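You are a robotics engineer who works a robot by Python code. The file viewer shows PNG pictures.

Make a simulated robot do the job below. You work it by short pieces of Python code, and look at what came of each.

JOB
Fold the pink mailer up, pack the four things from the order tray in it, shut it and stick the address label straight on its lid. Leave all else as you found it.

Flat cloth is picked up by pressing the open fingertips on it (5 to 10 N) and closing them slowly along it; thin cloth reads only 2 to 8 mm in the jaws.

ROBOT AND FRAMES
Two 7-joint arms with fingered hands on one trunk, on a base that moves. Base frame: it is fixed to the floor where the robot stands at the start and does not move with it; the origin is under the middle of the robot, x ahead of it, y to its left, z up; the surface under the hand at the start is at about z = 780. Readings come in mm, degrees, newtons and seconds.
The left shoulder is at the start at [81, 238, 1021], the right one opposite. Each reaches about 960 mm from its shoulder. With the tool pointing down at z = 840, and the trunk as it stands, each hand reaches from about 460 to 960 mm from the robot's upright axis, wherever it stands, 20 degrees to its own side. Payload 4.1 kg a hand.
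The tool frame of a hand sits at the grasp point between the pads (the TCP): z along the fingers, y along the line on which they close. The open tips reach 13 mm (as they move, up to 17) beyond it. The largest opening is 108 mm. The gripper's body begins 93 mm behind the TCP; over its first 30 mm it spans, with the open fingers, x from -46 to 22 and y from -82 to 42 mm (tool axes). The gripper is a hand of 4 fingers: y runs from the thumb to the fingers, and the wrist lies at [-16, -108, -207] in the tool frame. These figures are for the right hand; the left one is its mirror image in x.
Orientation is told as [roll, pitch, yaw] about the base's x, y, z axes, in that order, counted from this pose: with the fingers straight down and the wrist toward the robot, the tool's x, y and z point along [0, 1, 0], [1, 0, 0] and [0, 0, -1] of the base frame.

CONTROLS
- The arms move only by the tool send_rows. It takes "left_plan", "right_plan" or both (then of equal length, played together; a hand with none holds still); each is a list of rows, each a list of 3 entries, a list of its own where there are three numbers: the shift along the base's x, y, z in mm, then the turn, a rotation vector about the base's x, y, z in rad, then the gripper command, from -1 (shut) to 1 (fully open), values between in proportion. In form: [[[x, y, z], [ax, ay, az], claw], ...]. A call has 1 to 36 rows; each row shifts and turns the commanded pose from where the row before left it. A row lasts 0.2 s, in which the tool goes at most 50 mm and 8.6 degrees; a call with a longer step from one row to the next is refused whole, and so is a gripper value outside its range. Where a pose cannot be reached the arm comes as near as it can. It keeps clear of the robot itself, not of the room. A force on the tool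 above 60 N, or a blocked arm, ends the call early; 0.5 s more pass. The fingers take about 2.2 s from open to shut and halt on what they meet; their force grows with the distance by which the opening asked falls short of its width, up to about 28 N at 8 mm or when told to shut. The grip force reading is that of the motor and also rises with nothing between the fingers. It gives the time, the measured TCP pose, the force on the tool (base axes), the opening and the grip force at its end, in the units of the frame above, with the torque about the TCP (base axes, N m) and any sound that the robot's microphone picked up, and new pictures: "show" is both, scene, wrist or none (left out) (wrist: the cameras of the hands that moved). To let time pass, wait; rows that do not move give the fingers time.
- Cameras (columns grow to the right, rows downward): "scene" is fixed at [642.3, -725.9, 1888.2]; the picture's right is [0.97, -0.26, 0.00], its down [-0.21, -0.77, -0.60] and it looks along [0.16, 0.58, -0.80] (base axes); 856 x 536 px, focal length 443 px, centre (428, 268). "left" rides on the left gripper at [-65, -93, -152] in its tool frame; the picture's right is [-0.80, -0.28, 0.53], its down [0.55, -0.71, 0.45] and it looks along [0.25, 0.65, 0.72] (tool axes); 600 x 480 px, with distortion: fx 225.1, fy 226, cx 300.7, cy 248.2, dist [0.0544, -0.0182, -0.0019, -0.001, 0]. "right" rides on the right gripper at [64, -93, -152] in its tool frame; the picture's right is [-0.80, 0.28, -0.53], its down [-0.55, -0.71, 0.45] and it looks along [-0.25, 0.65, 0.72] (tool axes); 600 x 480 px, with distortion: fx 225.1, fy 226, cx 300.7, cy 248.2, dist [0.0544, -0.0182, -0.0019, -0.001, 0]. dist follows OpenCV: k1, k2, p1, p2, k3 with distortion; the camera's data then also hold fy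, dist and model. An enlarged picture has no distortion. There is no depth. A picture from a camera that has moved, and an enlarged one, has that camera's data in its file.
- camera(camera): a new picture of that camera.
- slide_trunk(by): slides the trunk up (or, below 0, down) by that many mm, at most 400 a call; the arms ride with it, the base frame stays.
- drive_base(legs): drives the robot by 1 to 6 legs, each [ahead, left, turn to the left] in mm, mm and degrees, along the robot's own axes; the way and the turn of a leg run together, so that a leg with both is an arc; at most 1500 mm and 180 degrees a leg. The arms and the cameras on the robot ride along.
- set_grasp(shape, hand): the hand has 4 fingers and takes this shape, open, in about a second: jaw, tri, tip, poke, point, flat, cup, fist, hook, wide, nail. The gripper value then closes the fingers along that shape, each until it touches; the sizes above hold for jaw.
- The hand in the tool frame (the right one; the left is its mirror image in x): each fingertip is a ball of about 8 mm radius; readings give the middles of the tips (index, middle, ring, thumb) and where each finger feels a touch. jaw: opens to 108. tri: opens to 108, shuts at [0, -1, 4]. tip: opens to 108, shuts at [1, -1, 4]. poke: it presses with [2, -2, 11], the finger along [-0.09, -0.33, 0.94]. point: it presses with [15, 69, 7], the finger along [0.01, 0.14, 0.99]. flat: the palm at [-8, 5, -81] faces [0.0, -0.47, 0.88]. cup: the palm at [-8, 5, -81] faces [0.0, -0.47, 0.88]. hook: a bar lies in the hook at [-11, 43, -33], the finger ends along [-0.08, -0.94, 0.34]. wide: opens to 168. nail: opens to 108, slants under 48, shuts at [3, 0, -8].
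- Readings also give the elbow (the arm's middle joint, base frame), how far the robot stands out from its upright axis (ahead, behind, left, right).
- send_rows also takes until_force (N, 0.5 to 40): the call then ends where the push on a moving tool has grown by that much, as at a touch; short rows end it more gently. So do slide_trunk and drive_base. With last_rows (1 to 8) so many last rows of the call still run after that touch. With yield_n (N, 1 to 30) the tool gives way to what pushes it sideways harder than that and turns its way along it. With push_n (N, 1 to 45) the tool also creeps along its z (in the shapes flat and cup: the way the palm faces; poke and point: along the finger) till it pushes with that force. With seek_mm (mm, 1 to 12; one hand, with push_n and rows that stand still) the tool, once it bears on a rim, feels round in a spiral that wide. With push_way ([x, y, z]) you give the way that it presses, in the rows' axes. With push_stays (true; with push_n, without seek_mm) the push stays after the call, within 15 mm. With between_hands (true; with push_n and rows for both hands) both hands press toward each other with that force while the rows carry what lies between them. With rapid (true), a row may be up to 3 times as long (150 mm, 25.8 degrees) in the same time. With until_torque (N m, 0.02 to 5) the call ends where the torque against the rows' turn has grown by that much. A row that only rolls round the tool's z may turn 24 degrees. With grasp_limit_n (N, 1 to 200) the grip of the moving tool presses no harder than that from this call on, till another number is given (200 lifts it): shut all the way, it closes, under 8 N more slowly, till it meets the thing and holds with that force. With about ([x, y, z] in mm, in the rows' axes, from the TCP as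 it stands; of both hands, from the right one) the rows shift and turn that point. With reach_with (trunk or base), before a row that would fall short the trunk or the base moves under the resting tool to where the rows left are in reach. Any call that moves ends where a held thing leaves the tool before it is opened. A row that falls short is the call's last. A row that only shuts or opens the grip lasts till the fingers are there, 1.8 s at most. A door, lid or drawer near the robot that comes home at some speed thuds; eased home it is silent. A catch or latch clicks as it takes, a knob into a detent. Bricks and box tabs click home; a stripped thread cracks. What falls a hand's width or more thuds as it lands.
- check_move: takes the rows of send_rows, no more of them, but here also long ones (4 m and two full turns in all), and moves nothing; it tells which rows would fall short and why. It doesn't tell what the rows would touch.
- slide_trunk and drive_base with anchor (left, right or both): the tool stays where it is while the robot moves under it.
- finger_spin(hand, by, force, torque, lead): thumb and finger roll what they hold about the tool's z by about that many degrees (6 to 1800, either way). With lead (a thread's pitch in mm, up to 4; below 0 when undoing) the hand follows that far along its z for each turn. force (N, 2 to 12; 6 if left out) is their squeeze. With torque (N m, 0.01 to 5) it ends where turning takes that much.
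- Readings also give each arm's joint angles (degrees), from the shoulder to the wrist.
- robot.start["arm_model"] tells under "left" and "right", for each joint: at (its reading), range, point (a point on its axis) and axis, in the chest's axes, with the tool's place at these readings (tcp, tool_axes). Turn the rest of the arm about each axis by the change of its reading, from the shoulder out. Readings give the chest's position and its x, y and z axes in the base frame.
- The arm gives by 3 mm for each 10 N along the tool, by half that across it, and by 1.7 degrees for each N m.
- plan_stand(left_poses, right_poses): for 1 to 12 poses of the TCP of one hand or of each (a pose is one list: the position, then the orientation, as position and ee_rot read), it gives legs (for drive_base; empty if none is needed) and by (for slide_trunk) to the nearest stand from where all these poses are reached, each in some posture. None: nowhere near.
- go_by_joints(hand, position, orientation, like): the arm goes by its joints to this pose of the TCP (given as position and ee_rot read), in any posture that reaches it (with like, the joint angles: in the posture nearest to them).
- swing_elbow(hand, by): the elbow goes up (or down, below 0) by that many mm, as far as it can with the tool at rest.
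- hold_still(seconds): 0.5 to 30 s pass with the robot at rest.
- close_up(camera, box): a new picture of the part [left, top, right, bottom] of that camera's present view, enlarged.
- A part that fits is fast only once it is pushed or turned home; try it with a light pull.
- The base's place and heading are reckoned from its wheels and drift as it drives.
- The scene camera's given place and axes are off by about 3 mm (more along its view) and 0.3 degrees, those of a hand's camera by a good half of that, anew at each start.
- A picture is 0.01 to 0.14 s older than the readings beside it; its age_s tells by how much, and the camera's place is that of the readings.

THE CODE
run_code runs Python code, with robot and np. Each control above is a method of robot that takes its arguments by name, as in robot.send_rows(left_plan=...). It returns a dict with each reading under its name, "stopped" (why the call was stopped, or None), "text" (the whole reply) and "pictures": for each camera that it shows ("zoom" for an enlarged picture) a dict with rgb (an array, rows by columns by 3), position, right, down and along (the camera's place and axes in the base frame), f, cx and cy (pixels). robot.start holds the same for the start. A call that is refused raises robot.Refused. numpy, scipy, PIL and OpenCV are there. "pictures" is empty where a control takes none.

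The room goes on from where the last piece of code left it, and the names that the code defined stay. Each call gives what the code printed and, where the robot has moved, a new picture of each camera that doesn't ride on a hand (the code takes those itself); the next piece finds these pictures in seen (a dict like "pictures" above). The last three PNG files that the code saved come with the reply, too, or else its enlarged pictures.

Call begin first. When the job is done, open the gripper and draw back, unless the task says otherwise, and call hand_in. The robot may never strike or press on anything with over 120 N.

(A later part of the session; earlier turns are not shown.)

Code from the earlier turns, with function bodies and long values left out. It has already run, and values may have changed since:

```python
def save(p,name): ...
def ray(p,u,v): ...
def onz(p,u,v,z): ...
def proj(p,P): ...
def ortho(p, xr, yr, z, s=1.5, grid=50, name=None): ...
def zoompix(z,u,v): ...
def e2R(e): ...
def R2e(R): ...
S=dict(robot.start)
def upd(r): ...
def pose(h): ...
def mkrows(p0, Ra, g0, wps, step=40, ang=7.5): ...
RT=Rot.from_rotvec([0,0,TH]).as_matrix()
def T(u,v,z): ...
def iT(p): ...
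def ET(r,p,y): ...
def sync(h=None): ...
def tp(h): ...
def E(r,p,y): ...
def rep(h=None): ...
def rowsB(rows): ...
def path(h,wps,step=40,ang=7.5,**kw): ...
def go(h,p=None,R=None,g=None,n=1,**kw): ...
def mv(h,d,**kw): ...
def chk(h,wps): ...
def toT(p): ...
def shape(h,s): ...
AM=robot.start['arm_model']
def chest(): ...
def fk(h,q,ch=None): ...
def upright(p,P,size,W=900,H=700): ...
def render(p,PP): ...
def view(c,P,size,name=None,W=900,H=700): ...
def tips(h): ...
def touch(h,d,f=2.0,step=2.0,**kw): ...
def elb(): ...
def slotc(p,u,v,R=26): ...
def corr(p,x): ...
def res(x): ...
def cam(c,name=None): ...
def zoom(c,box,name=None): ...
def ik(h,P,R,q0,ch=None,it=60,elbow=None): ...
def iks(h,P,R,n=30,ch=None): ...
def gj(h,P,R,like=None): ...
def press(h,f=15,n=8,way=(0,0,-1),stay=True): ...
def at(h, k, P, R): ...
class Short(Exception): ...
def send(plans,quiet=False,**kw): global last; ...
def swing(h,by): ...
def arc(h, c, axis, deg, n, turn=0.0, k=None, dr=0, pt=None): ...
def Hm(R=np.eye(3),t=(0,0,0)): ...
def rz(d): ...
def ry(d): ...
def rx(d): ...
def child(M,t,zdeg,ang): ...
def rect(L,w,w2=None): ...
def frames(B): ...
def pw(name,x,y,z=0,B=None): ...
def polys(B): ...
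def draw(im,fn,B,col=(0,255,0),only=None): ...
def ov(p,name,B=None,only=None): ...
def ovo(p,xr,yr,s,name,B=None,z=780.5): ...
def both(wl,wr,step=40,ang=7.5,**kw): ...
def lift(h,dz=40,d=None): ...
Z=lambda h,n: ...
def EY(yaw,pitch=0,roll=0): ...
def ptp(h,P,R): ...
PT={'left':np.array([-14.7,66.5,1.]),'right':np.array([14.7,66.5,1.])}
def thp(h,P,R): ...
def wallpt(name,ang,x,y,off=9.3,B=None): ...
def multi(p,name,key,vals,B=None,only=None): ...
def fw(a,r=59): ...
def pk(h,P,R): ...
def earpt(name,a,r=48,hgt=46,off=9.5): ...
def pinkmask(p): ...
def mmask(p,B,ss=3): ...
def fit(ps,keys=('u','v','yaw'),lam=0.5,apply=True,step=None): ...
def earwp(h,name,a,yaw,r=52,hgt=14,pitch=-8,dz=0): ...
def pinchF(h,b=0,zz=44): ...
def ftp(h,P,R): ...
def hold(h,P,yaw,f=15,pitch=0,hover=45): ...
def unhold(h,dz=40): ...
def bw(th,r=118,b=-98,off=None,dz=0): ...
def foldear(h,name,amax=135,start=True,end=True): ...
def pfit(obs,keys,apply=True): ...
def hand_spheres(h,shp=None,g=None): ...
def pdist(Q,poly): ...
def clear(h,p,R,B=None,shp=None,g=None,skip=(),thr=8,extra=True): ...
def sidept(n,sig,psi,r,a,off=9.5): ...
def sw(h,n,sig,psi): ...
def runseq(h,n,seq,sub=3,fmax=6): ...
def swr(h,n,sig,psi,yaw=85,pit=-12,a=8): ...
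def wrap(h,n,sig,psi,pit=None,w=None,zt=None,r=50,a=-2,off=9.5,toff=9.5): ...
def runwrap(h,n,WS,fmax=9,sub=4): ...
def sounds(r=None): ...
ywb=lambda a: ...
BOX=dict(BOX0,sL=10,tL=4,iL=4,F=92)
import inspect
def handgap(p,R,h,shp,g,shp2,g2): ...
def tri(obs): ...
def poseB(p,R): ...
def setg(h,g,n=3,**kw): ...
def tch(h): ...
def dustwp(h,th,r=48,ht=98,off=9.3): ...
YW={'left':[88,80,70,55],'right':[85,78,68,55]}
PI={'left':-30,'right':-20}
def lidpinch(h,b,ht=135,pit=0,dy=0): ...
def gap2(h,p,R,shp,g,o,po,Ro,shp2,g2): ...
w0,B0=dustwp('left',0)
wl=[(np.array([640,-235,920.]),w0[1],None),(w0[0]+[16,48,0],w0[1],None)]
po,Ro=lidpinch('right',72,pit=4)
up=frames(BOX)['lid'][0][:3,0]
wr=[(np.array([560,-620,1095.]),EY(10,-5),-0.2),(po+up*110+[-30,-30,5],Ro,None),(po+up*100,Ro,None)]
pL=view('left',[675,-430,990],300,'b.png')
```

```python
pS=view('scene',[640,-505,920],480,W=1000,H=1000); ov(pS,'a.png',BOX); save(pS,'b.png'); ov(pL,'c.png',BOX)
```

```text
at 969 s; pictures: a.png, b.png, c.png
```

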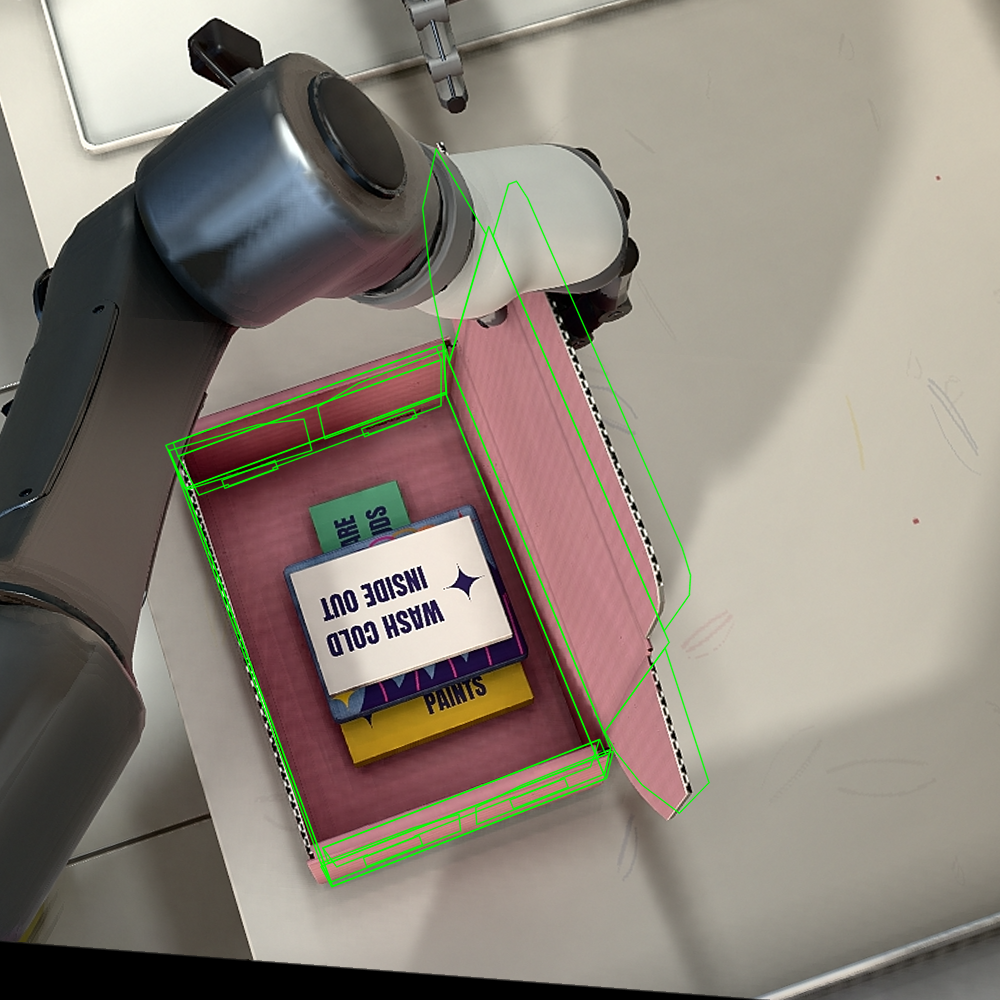

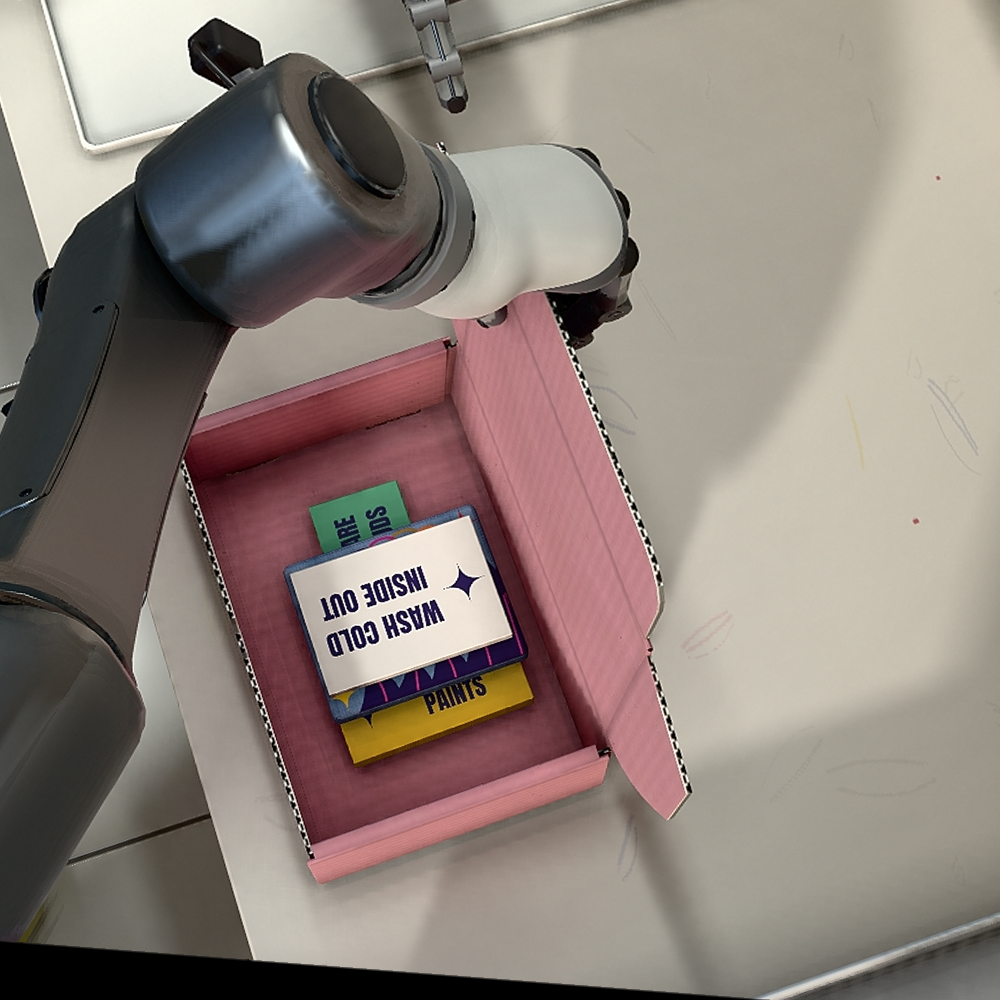

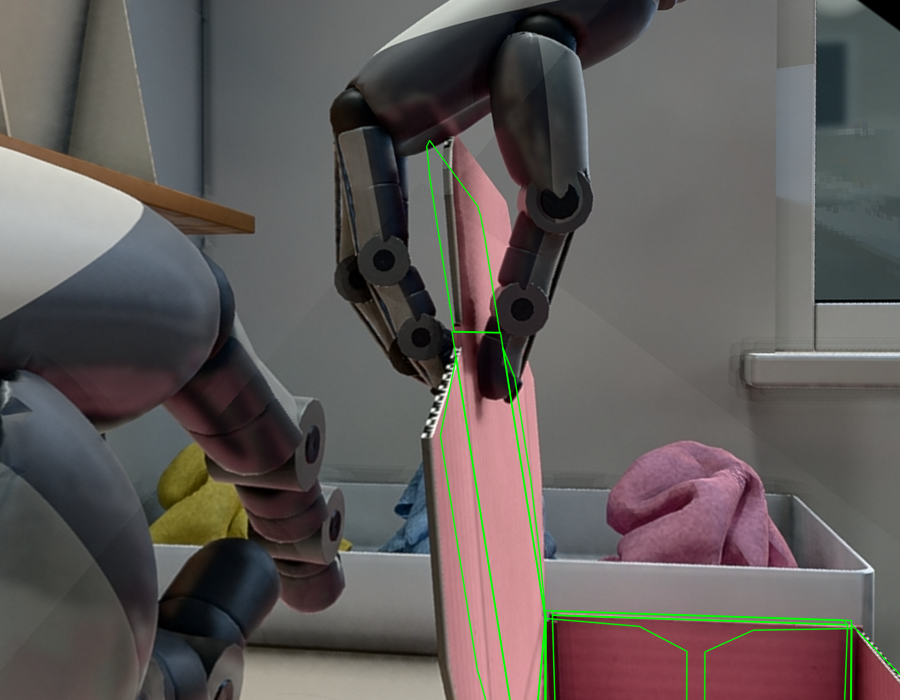

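```python
pfit([(pS,'sL',70,-77,448,339),(pS,'sR',70,-77,308,863),(pS,'sR',70,77,609,755),(pS,'dL',59,-122,441,143),(pS,'dR',59,122,691,792),(pS,'lid',148,-106.5,651,649)],['u','v','yaw','lid'])
def rundust(h,ths,sub=3,fmax=8):
    for t0,t1 in zip(ths[:-1],ths[1:]):
        path(h,[dustwp(h,t)[0] for t in np.linspace(t0,t1,sub+1)[1:]],quiet=True)
        o='left' if h=='right' else 'right'
        F=RT.T@np.array(S[h+'_contact_force']); print(t1,F.round(1),(RT.T@np.array(S[o+'_contact_force'])).round(1),tp(o)[0].round(1),np.round(S[h+'_joint angles']).astype(int).tolist(),tch(h))
        if np.linalg.norm(F)>fmax: print('FORCE'); return False
    BOX.update(dustwp(h,t1)[1]); return True
w0,B0=dustwp('left',0)
chk('left',[(w0[0]+[14,0,0],w0[1],None)]+[dustwp('left',t)[0] for t in range(0,146,12)])
path('left',[(w0[0]+[14,0,0],w0[1],None),(w0[0],w0[1],None,2)],step=20)
rundust('left',[0,30,60,90])
pR=view('right',[650,-400,930],300); ov(pR,'a.png',BOX); pL=view('left',[650,-410,950],300); ov(pL,'b.png',BOX)
```

```text
{'u': 575.3, 'v': -509.8, 'yaw': 1.0, 'lid': -7.4} res mm [ 0.7  1.3  0.8 -1.9 -1.7 -0.6 -0.5  2.3 -0.2 -0.7  0.9  0.1]
every row is in reach
left 
L p [ 682.  -294.9  913.6] e [  0.  -29.9 -87.1] F [-0.1  0.1  0.3] w 103.6 gf 0.1 q [77, 48, -94, 71, -3, 46, 78] so 448.0
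    left_touch: [[-22.8, 65.3, -21.1], -, -, -]
30 [ 2.9 -0.3 -1.1] [-2.2 -0.6  7. ] [ 668.1 -436.3  984.9] [76, 54, -92, 84, -5, 34, 81] ['left_touch: [[-17.7, 71.1, 5.0], -, -, -]']
60 [ 2.   1.4 -0.3] [-0.7 -2.   7.2] [ 668.4 -436.3  984.9] [75, 56, -91, 93, -6, 24, 84] ['left_touch: [[-21.7, 72.9, 5.9], -, -, -]']
90 [ 0.3  1.6 -0.2] [ 0.7 -1.8  6.6] [ 668.8 -435.3  985.3] [75, 57, -91, 102, -7, 9, 87] ['left_touch: [[-21.8, 73.8, 6.2], -, -, -]']
at 975 s; pictures: scene, a.png, b.png
```

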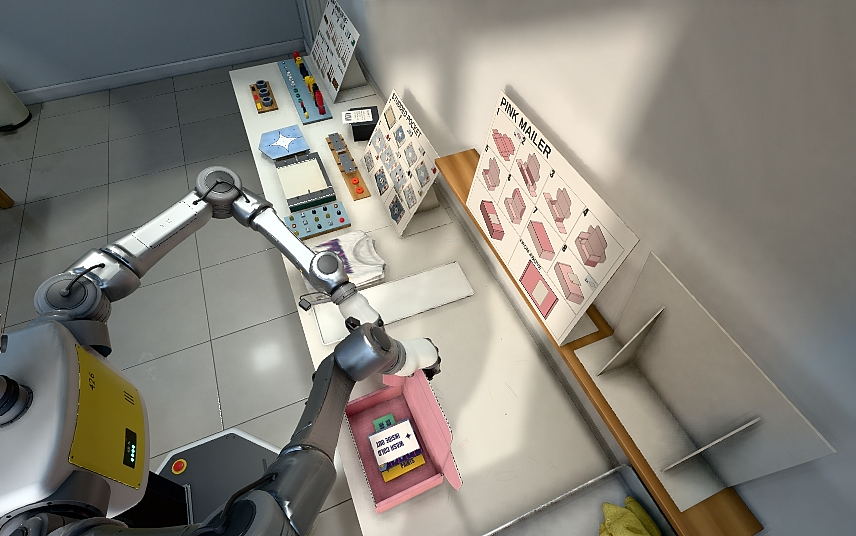

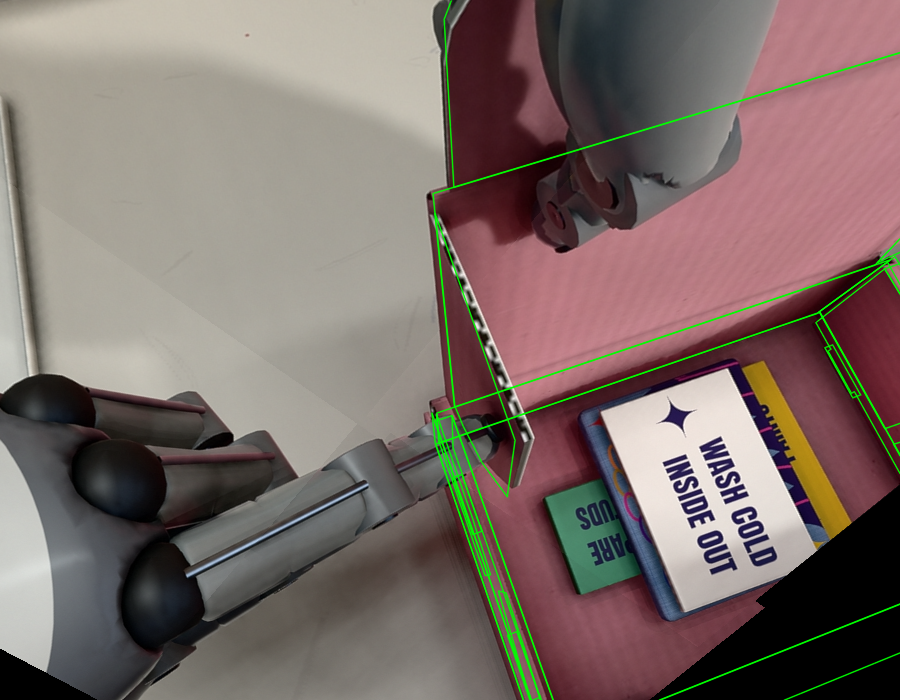

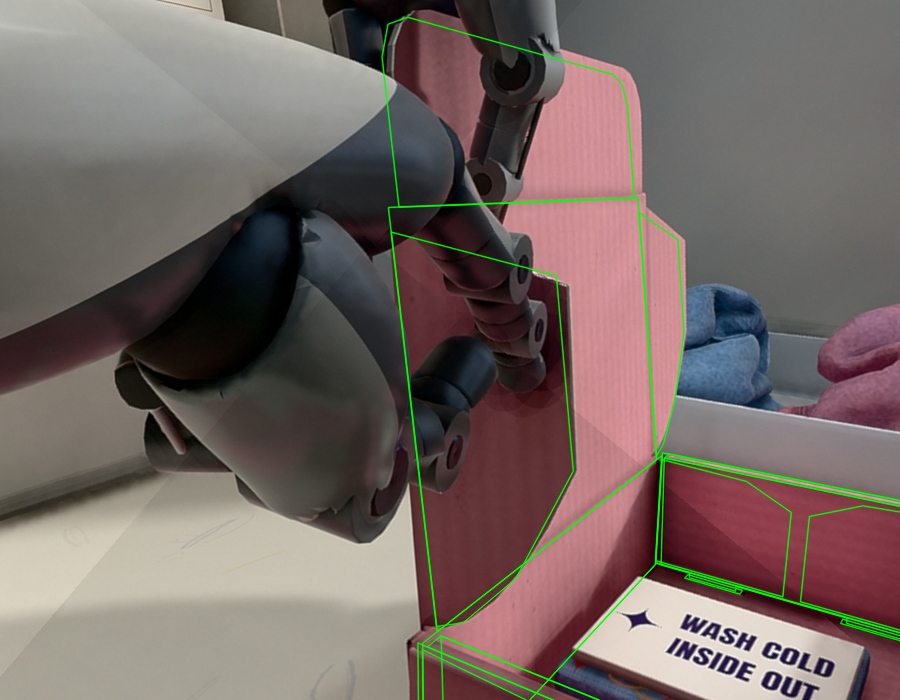

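```python
rundust('left',[90,115,138])
pR=view('right',[650,-420,950],260); multi(pR,'a.png','dL',[130,140,150])
rundust('left',[138,110,85,70])
pR=view('right',[650,-420,950],260); multi(pR,'b.png','dL',[80,90,100])
```

```text
115 [-0.4  2.2 -0.4] [ 0.7 -1.3  7.6] [ 669.  -435.2  985.1] [76, 56, -92, 109, -7, -5, 91] ['left_touch: [[-10.8, 73.9, 6.8], -, -, -]']
138 [-2.1  2.3  1.3] [ 2.  -1.7  6.4] [ 669.  -435.5  985. ] [77, 53, -94, 112, -6, -19, 94] ['left_touch: [[-11.9, 75.6, 5.3], -, -, -]']
110 [ 0.   0.  -0.2] [1.3 0.2 6.5] [ 669.  -435.6  985. ] [76, 56, -92, 108, -7, -2, 90] ['left_touch: [[-11.0, 75.9, 4.0], -, -, -]']
85 [-0.2  0.2 -0.9] [ 2.  -1.9  6.8] [ 668.9 -435.5  985. ] [75, 57, -91, 102, -6, 11, 86] []
70 [ 0.4  0.6 -0.8] [ 0.1 -0.8  6.4] [ 668.9 -435.3  985. ] [76, 57, -92, 97, -5, 19, 84] []
at 980 s; pictures: scene, a.png, b.png
```

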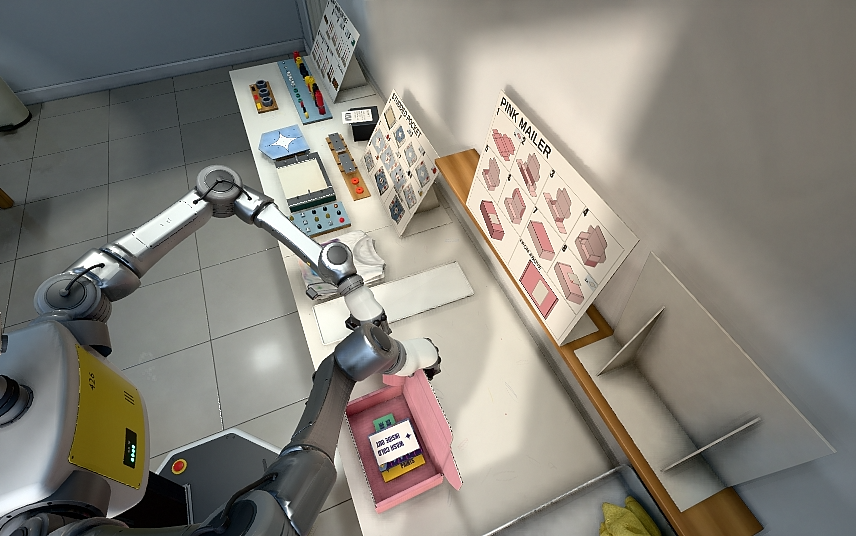

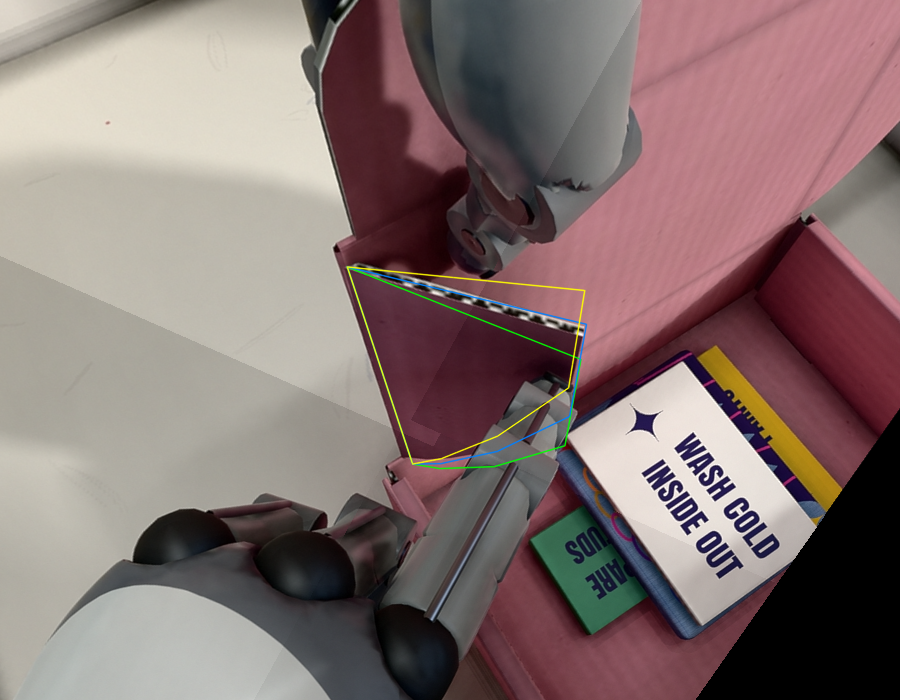

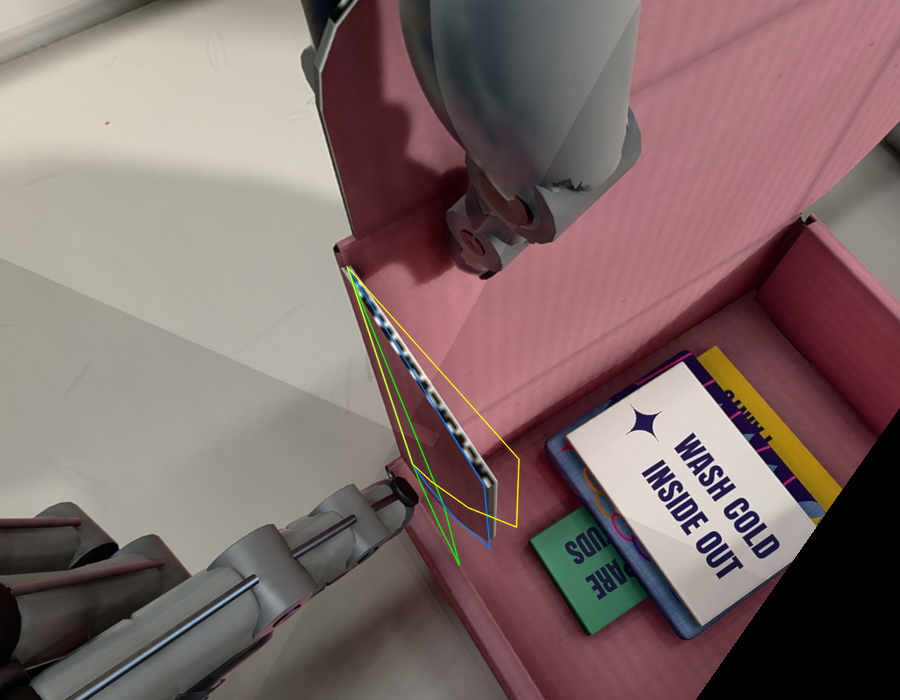

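```python
rundust('left',[70,110,141.5],sub=4); rundust('left',[141.5,100,70])
pR=view('right',[650,-420,950],260); multi(pR,'b.png','dL',[85,95,105]); BOX['dL']=95
mv('left',[-10,70,10],step=30)
send({'right':Z('right',2)},push_n=1,push_way=(RT@-up).tolist()); sync('right')
setg('right',-0.3,n=4); sync('right'); up=frames(BOX)['lid'][0][:3,0]
mv('right',up*105,step=20)
pS=view('scene',[640,-505,920],480,'a.png',W=1000,H=1000)
```

```text
110 [0.5 1.4 0.2] [-0.1 -1.4  7.1] [ 668.8 -435.4  985. ] [76, 56, -92, 108, -6, -3, 90] ['left_touch: [[-10.8, 73.6, 5.8], -, -, -]']
141.5 [-3.1  4.4  0.7] [ 2.  -3.1  7.5] [ 669.  -435.4  984.9] [77, 52, -93, 113, -5, -21, 93] ['left_touch: [[-10.9, 71.8, 7.5], -, -, -]']
100 [ 0.1 -0.   0.1] [ 0.9 -0.6  7.2] [ 669.3 -435.8  984.7] [75, 57, -92, 105, -5, 3, 87] []
70 [0.4 0.2 0.1] [ 1.7 -0.6  6.6] [ 669.3 -435.8  984.7] [76, 57, -92, 97, -4, 18, 83] []
L p [ 611.6 -247.   931.4] e [  0.1 -29.7 -76.4] F [-0.2  1.  -0.5] w 0.0 gf 0.1 q [74, 66, -90, 99, -5, 25, 82] so 447.0
R p [ 669.3 -435.6  984.8] e [-0.3  3.9  3.4] F [ 0.4 -1.5  2.6] w 1.1 gf 20.0 q [116, 51, -116, 111, 74, -48, 88] so 447.0
    right_touch: [[8.7, 0.7, 3.5], [-9.8, -0.7, 4.2], [-27.4, -0.3, -1.0], [1.0, -2.5, 1.5]]
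R p [ 669.2 -435.6  984.4] e [-0.2  3.8  3.1] F [1.1 0.2 0.1] w 38.6 gf 0.0 q [116, 51, -116, 111, 74, -49, 89] so 447.0
R p [ 682.1 -435.4 1088.6] e [-0.2  3.9  3.1] F [-0.2  0.5 -0.4] w 38.6 gf 0.0 q [124, 52, -111, 103, 90, -54, 74] so 440.0
at 991 s; pictures: scene, b.png, a.png
```

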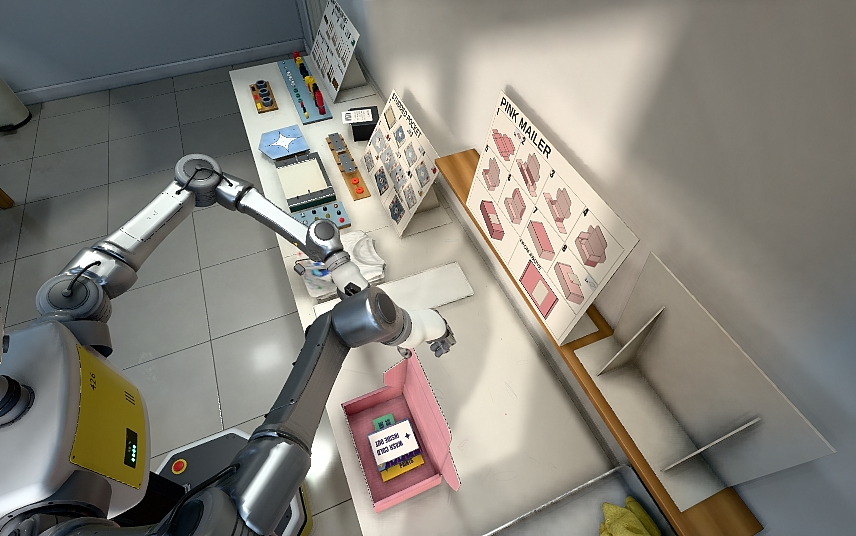

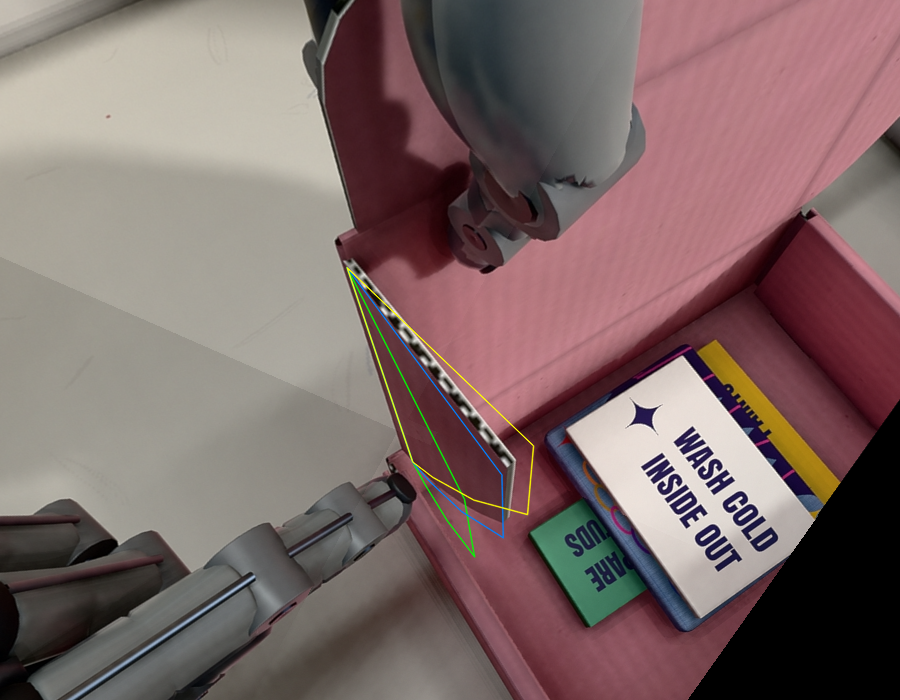

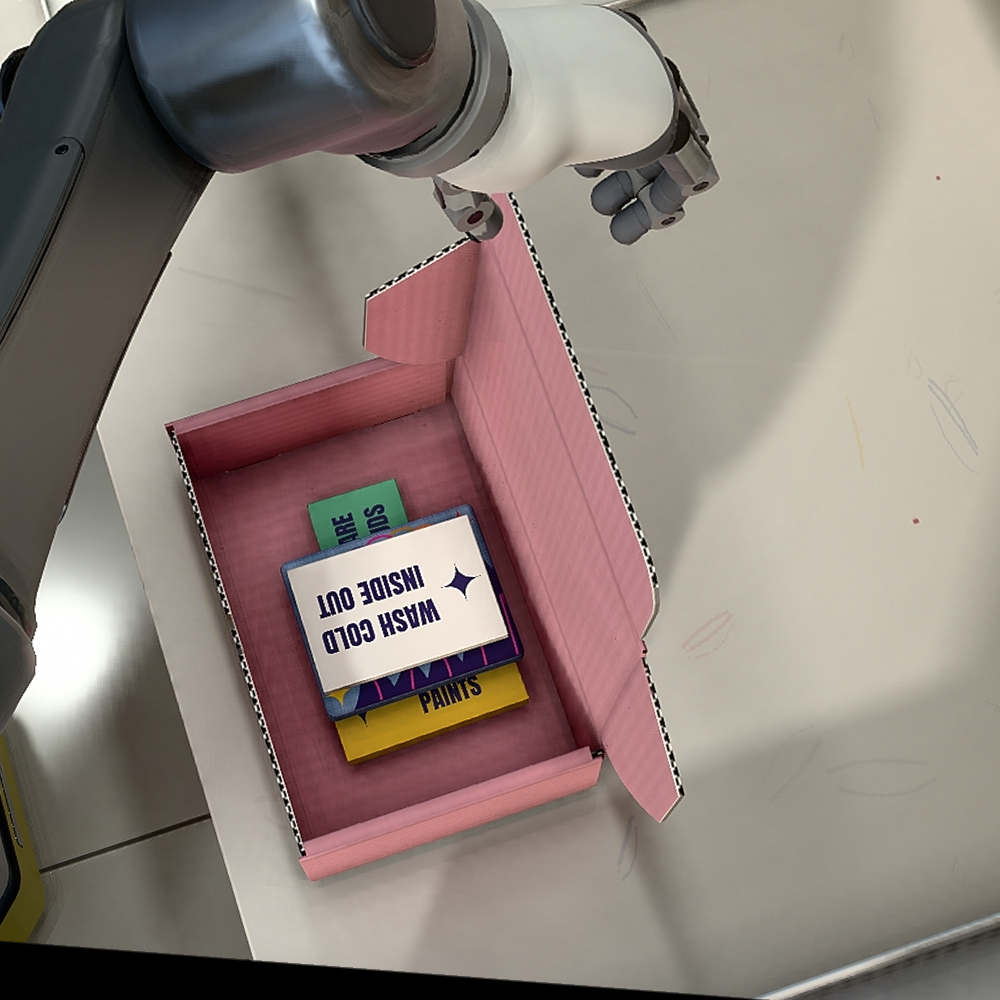

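```python
pfit([(pS,'sL',70,77,165,426),(pS,'sR',70,-77,301,861),(pS,'sR',70,77,603,756),(pS,'dR',59,122,683,795),(pS,'lid',148,-106.5,646,651),(pS,'dL',59,-122,366,300)],['u','v','yaw','lid','dL'])
mv('right',[-50,-120,25],quiet=True)
r=upd(robot.drive_base(legs=[[70,0,0]])); print(r['stopped'],S['robot x, y, heading']); sync()
shape('right','point')
w0,B0=dustwp('right',0)
wr=[(np.array([690,-700,1085.]),EY(30,-15),None),(np.array([700,-770,1010.]),EY(60,-20),None),(w0[0]+[16,-45,10],w0[1],None)]
chk('right',wr+[(w0[0],w0[1],None)]+[dustwp('right',t)[0] for t in range(12,146,12)])
for w in wr:
    path('right',[w]); elb()
    if S['stands out'][3]>690: break
```

```text
{'u': 573.5, 'v': -508.8, 'yaw': 0.4, 'lid': -7.2, 'dL': 98.0} res mm [ 1.3  2.7  0.6 -1.7 -1.7 -0.2 -0.5 -0.7 -0.2  0.4  0.5 -0.2]
None [98.1, -322.0, 7.7]
right point [[14.6, 73.5, -3.3], [-10.8, -8.8, -56.6], [-27.4, -10.5, -66.2], [10.3, 36.0, -29.6]] None
every row is in reach
right 
R p [ 686.2 -698.5 1083.1] e [ -0.1 -15.2  30. ] F [-0.1 -0.2 -0.1] w 0.0 gf 0.1 q [117, 97, -113, 118, 98, -29, 14] so 659.0
elbows [ 405.  173. 1135.] [ 231. -910. 1289.] [698.0, 289.0, 593.0, 659.0]
R p [ 696.1 -769.4 1009.2] e [  0.2 -20.2  59.9] F [-0.3 -0.2 -0.3] w 0.0 gf 0.1 q [87, 90, -88, 83, 158, -55, -69] so 650.0
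elbows [ 405.  173. 1135.] [ 283. -913. 1231.] [688.0, 289.0, 593.0, 650.0]
R p [ 696.1 -771.   935.3] e [  0.  -20.3  85.3] F [ 0.5 -0.7 -0.7] w 0.0 gf 0.1 q [70, 75, -68, 61, 153, -84, -88] so 660.0
elbows [ 406.  175. 1135.] [ 366. -885. 1150.] [693.0, 289.0, 594.0, 660.0]
at 1001 s; pictures: scene
```

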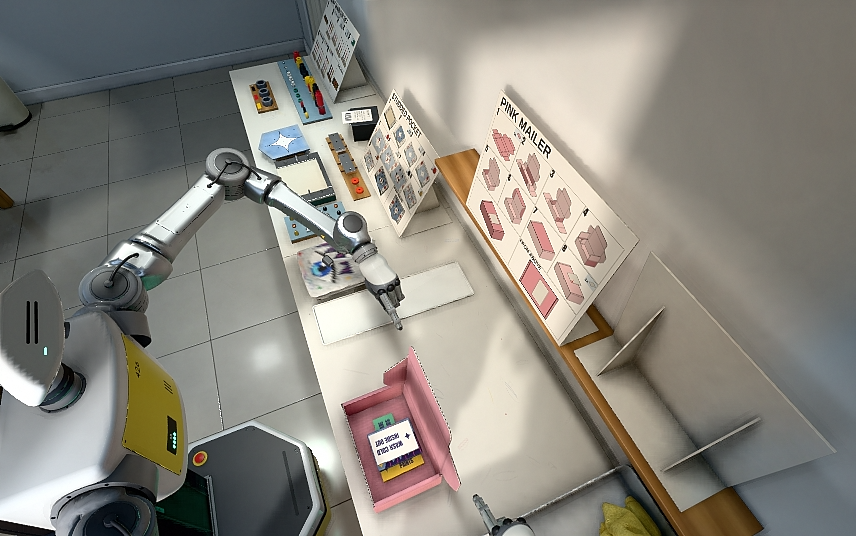

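```python
po,Ro=lidpinch('left',-72,pit=3,dy=-2.3); up=frames(BOX)['lid'][0][:3,0]
shape('left','jaw')
wl=[(np.array([660,-260,1050.]),EY(-48,-28),-0.2),(np.array([640,-340,1110.]),EY(-22,-24),None),(np.array([650,-470,1110.]),EY(-6,-8),None),(po+up*100,Ro,None)]
r=chk('left',wl+[(po,Ro,None)]); print(r['text'])
print('  ik pinch',[(round(m),q.round().astype(int).tolist(),e.round().tolist()) for m,q,e in iks('left',po,Ro,n=40)[:8]])
```

```text
left jaw [[-9.7, 61.0, 5.1], [9.7, 51.3, 5.1], [28.4, 54.7, 2.1], [6.5, -56.1, 2.5]] None
every row is in reach
left 
every row is in reach
left fingertips at the last pose, as now bent (base frame): [[801.0, -486.0, 981.0], [792.0, -468.0, 980.0], [794.0, -449.0, 984.0], [681.0, -483.0, 988.0]]
  ik pinch [(30, [110, 7, -82, 57, -102, 76, -106], [489.0, -241.0, 1238.0]), (26, [130, 4, -121, 58, -60, 52, -110], [428.0, -287.0, 1325.0]), (26, [100, 5, -62, 59, -122, 89, -110], [503.0, -236.0, 1175.0]), (20, [94, 4, -67, 80, 55, -95, 89], [507.0, -230.0, 1135.0]), (18, [92, 2, -64, 79, 52, -97, 87], [506.0, -234.0, 1120.0]), (13, [147, -8, -134, 77, 138, -33, 81], [333.0, -369.0, 1353.0]), (11, [86, -3, -55, 77, 41, -104, 80], [495.0, -251.0, 1077.0]), (5, [141, -3, -142, 63, -29, 40, -122], [379.0, -330.0, 1349.0])]
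at 1002 s; pictures: scene
```

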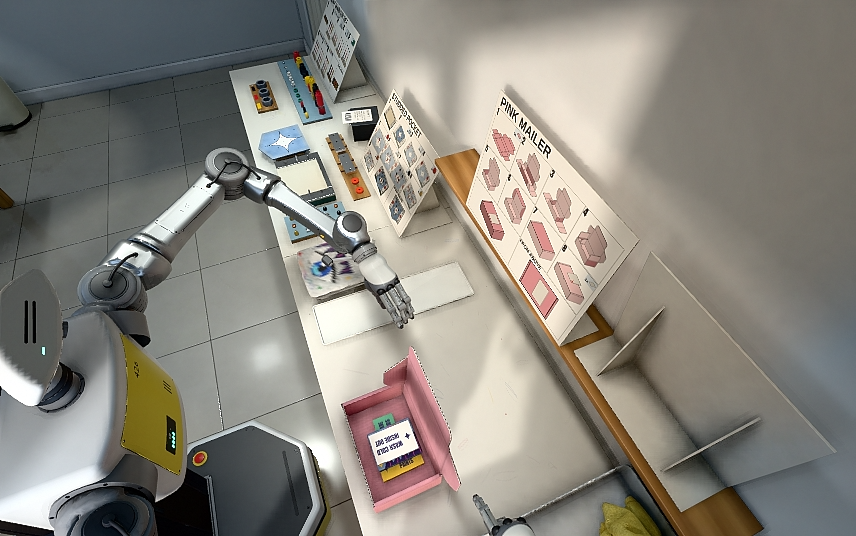

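```python
path('left',wl); elb()
pR=view('right',[670,-585,1020],300); ov(pR,'b.png',BOX)
```

```text
L p [ 677.3 -581.8 1088.8] e [ 0.2  3.1 -2. ] F [-0.5 -0.2 -0.1] w 44.1 gf 0.0 q [132, 10, -103, 75, 102, -63, 88] so 659.0
elbows [ 417. -258. 1360.] [ 361. -884. 1157.] [700.0, 289.0, 311.0, 659.0]
at 1006 s; pictures: scene, b.png
```

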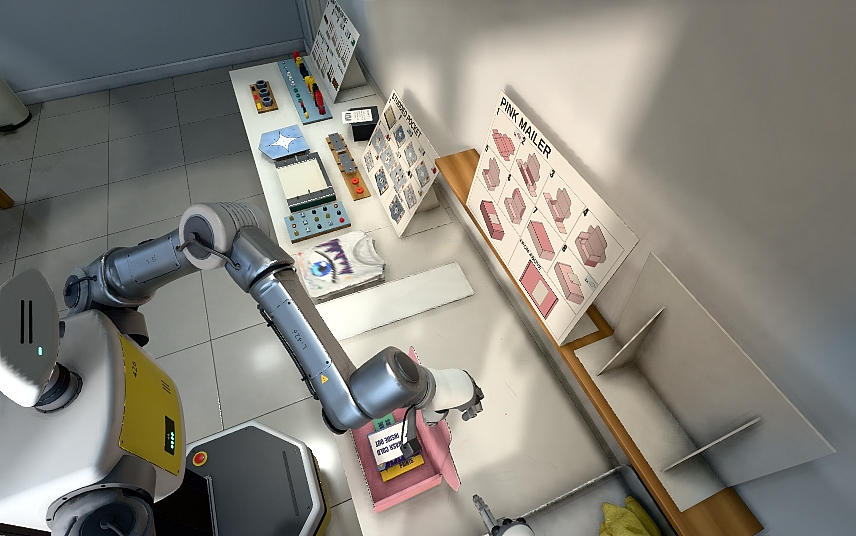

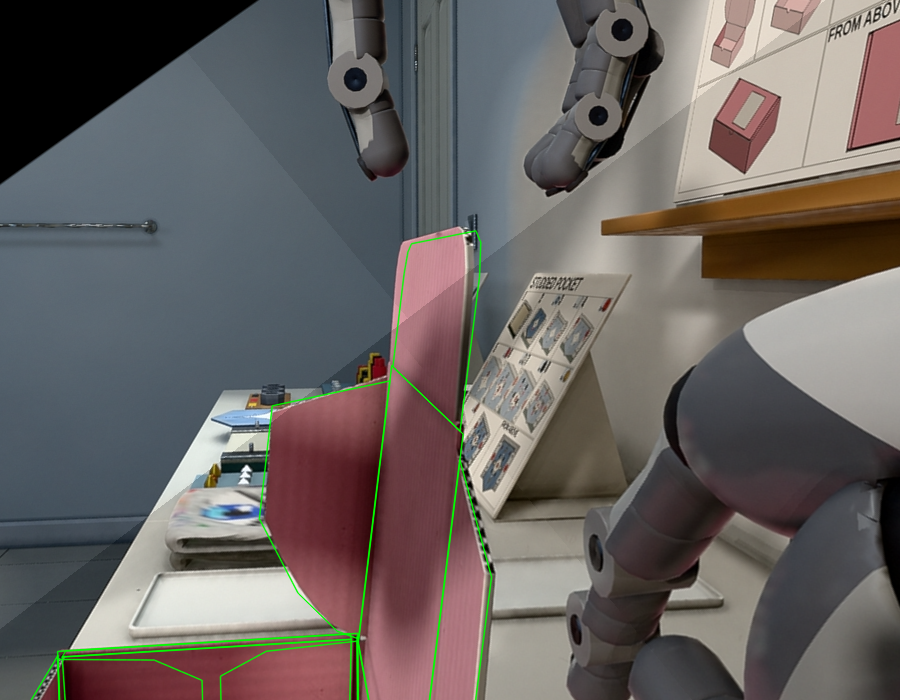

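```python
go('left',po+up*15,Ro,step=17); touch('left',-up*15,2.5,step=3)
setg('left',-1,n=7,grasp_limit_n=20); sync('left')
press('left',7,n=5,way=tuple(-up))
pR=view('right',[640,-585,930],330); ov(pR,'b.png',BOX)
pS=view('scene',[640,-505,920],480,W=1000,H=1000); ov(pS,'a.png',BOX)
```

```text
L p [ 667.2 -581.  1001.9] e [ 0.1  3.  -2. ] F [0.1 0.4 0.3] w 44.1 gf 0.0 q [130, 7, -109, 83, 96, -55, 99] so 660.0
L p [ 666.2 -579.   987.4] e [ 0.2  2.9 -2.1] F [ 0.5  0.2 -0.2] w 44.1 gf 0.1 q [129, 7, -110, 84, 95, -54, 101] so 660.0
L p [ 666.  -579.4  987.3] e [ 0.1  2.9 -1.9] F [-0.8  0.   0.4] w 0.0 gf 19.7 q [129, 7, -110, 84, 95, -54, 102] so 660.0
    left_touch: [[-8.9, -1.6, 4.8], [8.9, -3.2, 3.6], [26.6, -4.9, -0.1], [-0.1, -4.4, 3.2]]
L p [ 666.2 -579.3  986.8] e [ 0.   2.7 -2.1] F [ 0.9 -1.5  7.7] w 0.0 gf 19.6 q [129, 7, -110, 84, 94, -54, 102] so 660.0
    left_touch: [[-9.0, -1.5, 4.4], [8.9, -3.6, 5.0], [26.8, -4.7, -0.7], [1.0, -5.3, 2.8]]
at 1015 s; pictures: scene, b.png, a.png
```

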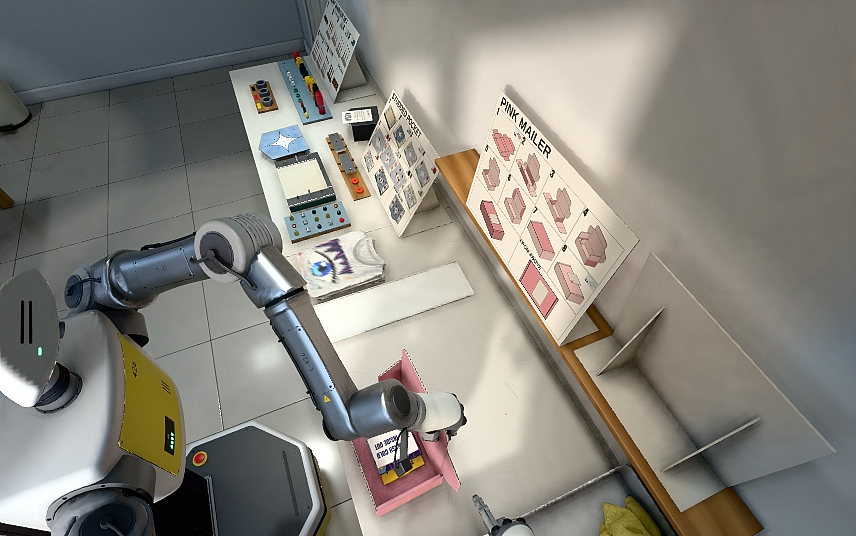

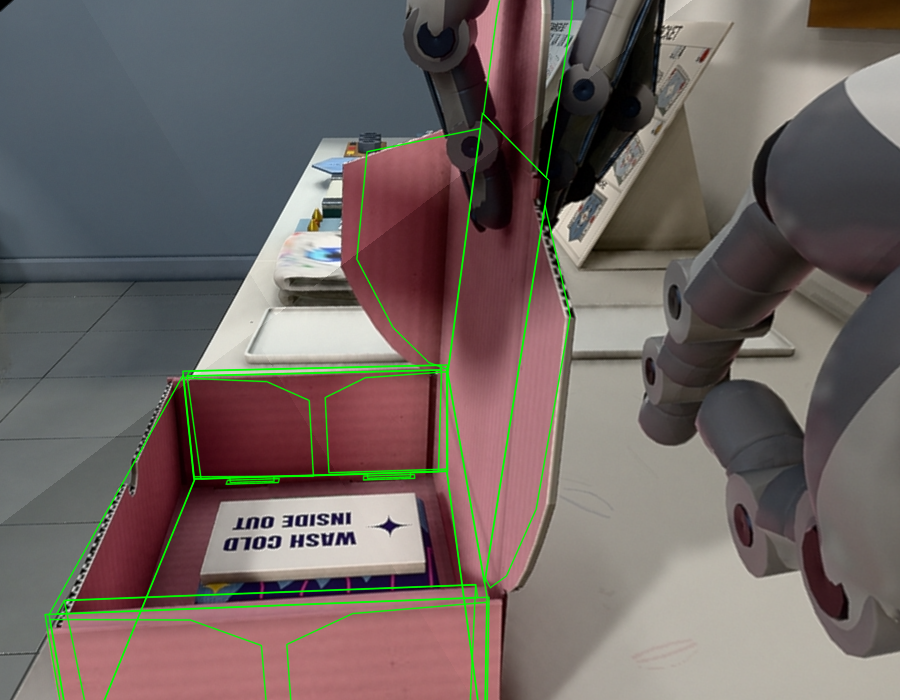

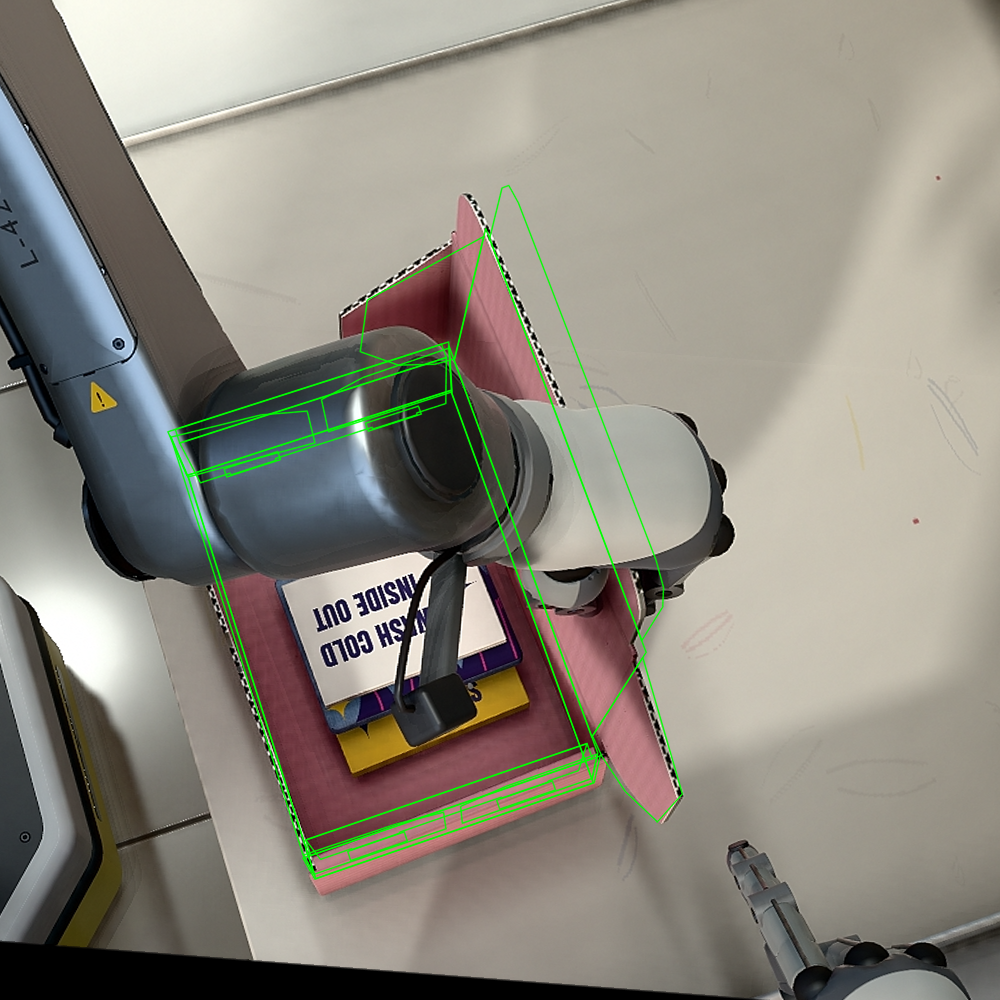

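```python
oR=[(pR,'sL',70,77,170,379),(pR,'sR',70,-77,54,626),(pR,'sR',70,77,505,597),(pR,'dR',59,122,573,318),(pR,'lid',148,-106.5,533,178)]
oS=[(pS,'sR',70,-77,307,873),(pS,'sR',70,77,608,757),(pS,'dR',59,122,683,795),(pS,'lid',148,106.5,455,234)]
pfit(oS,['u','v','yaw','lid'],apply=False); pfit(oR,['u','v','yaw','lid'],apply=False); pfit(oS+oR,['u','v','yaw','lid'])
w0,B0=dustwp('right',0)
path('right',[(w0[0]+[16,0,0],w0[1],None),(w0[0]+[2,0,0],w0[1],None,2)],step=20)
rundust('right',[0,30,60,90,115,132]); elb()
pL=view('left',[650,-600,950],260); multi(pL,'a.png','dR',[125,135,145])
```

```text
{'u': 569.7, 'v': -513.5, 'yaw': 3.1, 'lid': -5.2} res mm [ 2.  -0.3 -2.3 -0.5 -0.5 -0.5  0.8  1.6]
{'u': 573.8, 'v': -513.8, 'yaw': 3.2, 'lid': -3.3} res mm [-0.1 -1.5  0.1  1.1  0.1  0.4 -0.6 -1.2  0.5 -0.1]
{'u': 572.5, 'v': -513.2, 'yaw': 2.9, 'lid': -4.1} res mm [ 4.1 -1.6 -0.  -1.2 -0.6 -0.2  1.2  1.6 -0.8 -1.8 -1.7  0.5 -1.8  0.3 -1.1 -1.2  0.7 -0. ]
R p [ 684.3 -725.9  924.5] e [  0.2 -20.   87.9] F [ 0.4  0.8 -0.3] w 0.0 gf 0.1 q [64, 74, -59, 72, 147, -80, -82] so 627.0
30 [ 3.   0.1 -0.2] [-2.5  0.   8.2] [ 664.8 -580.   987. ] [61, 81, -60, 82, 150, -71, -81] ['right_touch: [[18.6, 69.8, -0.7], -, -, -]']
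60 [ 2.3 -2.7 -0.2] [-1.  -0.7  6.6] [ 665.2 -580.1  986.8] [58, 87, -59, 92, 151, -64, -78] ['right_touch: [[20.8, 71.6, 6.5], -, -, -]']
90 [ 0.4 -1.5  0.1] [ 0.2 -0.3  6.4] [ 665.4 -580.2  986.8] [57, 92, -60, 104, 150, -50, -71] ['right_touch: [[21.4, 74.9, 5.0], -, -, -]']
115 [-0.1 -2.  -0.1] [ 1.  -0.9  7.1] [ 664.6 -578.   986.6] [57, 95, -62, 114, 146, -38, -63] ['right_touch: [[10.8, 73.7, 5.1], -, -, -]']
132 [-1.9 -1.5  0.4] [ 0.5 -2.   7.8] [ 664.8 -577.9  986.6] [59, 96, -64, 119, 140, -30, -54] ['right_touch: [[11.9, 75.1, 5.8], -, -, -]']
elbows [ 434. -268. 1335.] [ 231. -935. 1202.] [667.0, 289.0, 312.0, 685.0]
at 1023 s; pictures: scene, a.png
```

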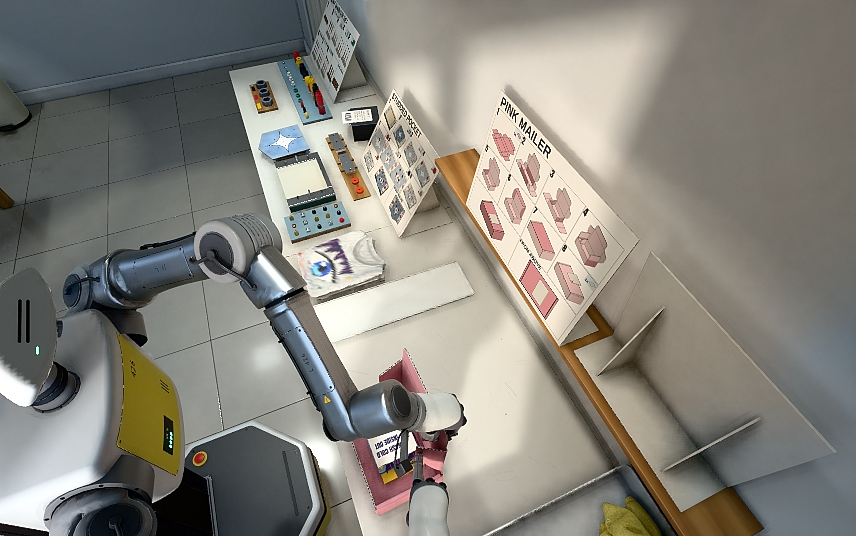

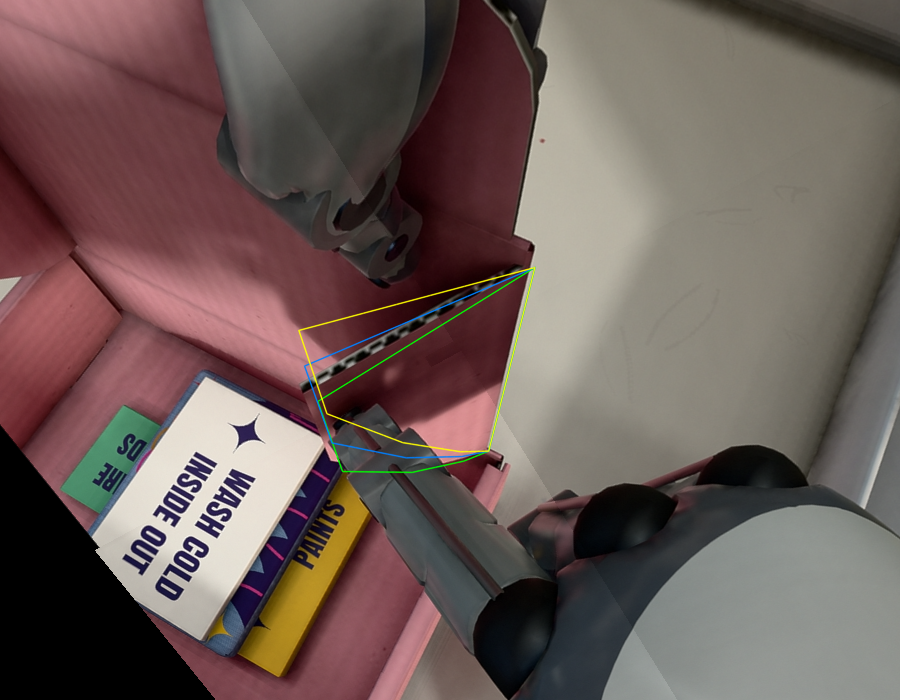

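```python
rundust('right',[132,143],sub=3); rundust('right',[143,105,70])
pL=view('left',[650,-600,950],260); multi(pL,'a.png','dR',[85,95,105])
```

```text
143 [-2.2 -1.8 -0.1] [ 2.6 -0.9  6.5] [ 665.1 -577.9  986.5] [61, 97, -67, 123, 134, -25, -46] ['right_touch: [[12.8, 73.4, 6.0], -, -, -]']
105 [-0.1 -0.8  0.6] [ 1.4 -1.5  6.3] [ 664.7 -577.8  986.5] [58, 95, -62, 110, 149, -43, -68] ['right_touch: [[20.1, 76.6, 3.5], -, -, -]']
70 [-0.2 -0.6 -0.3] [ 0.1 -0.9  6.6] [ 664.8 -577.9  986.5] [58, 89, -59, 96, 151, -60, -76] []
at 1026 s; pictures: scene, a.png
```

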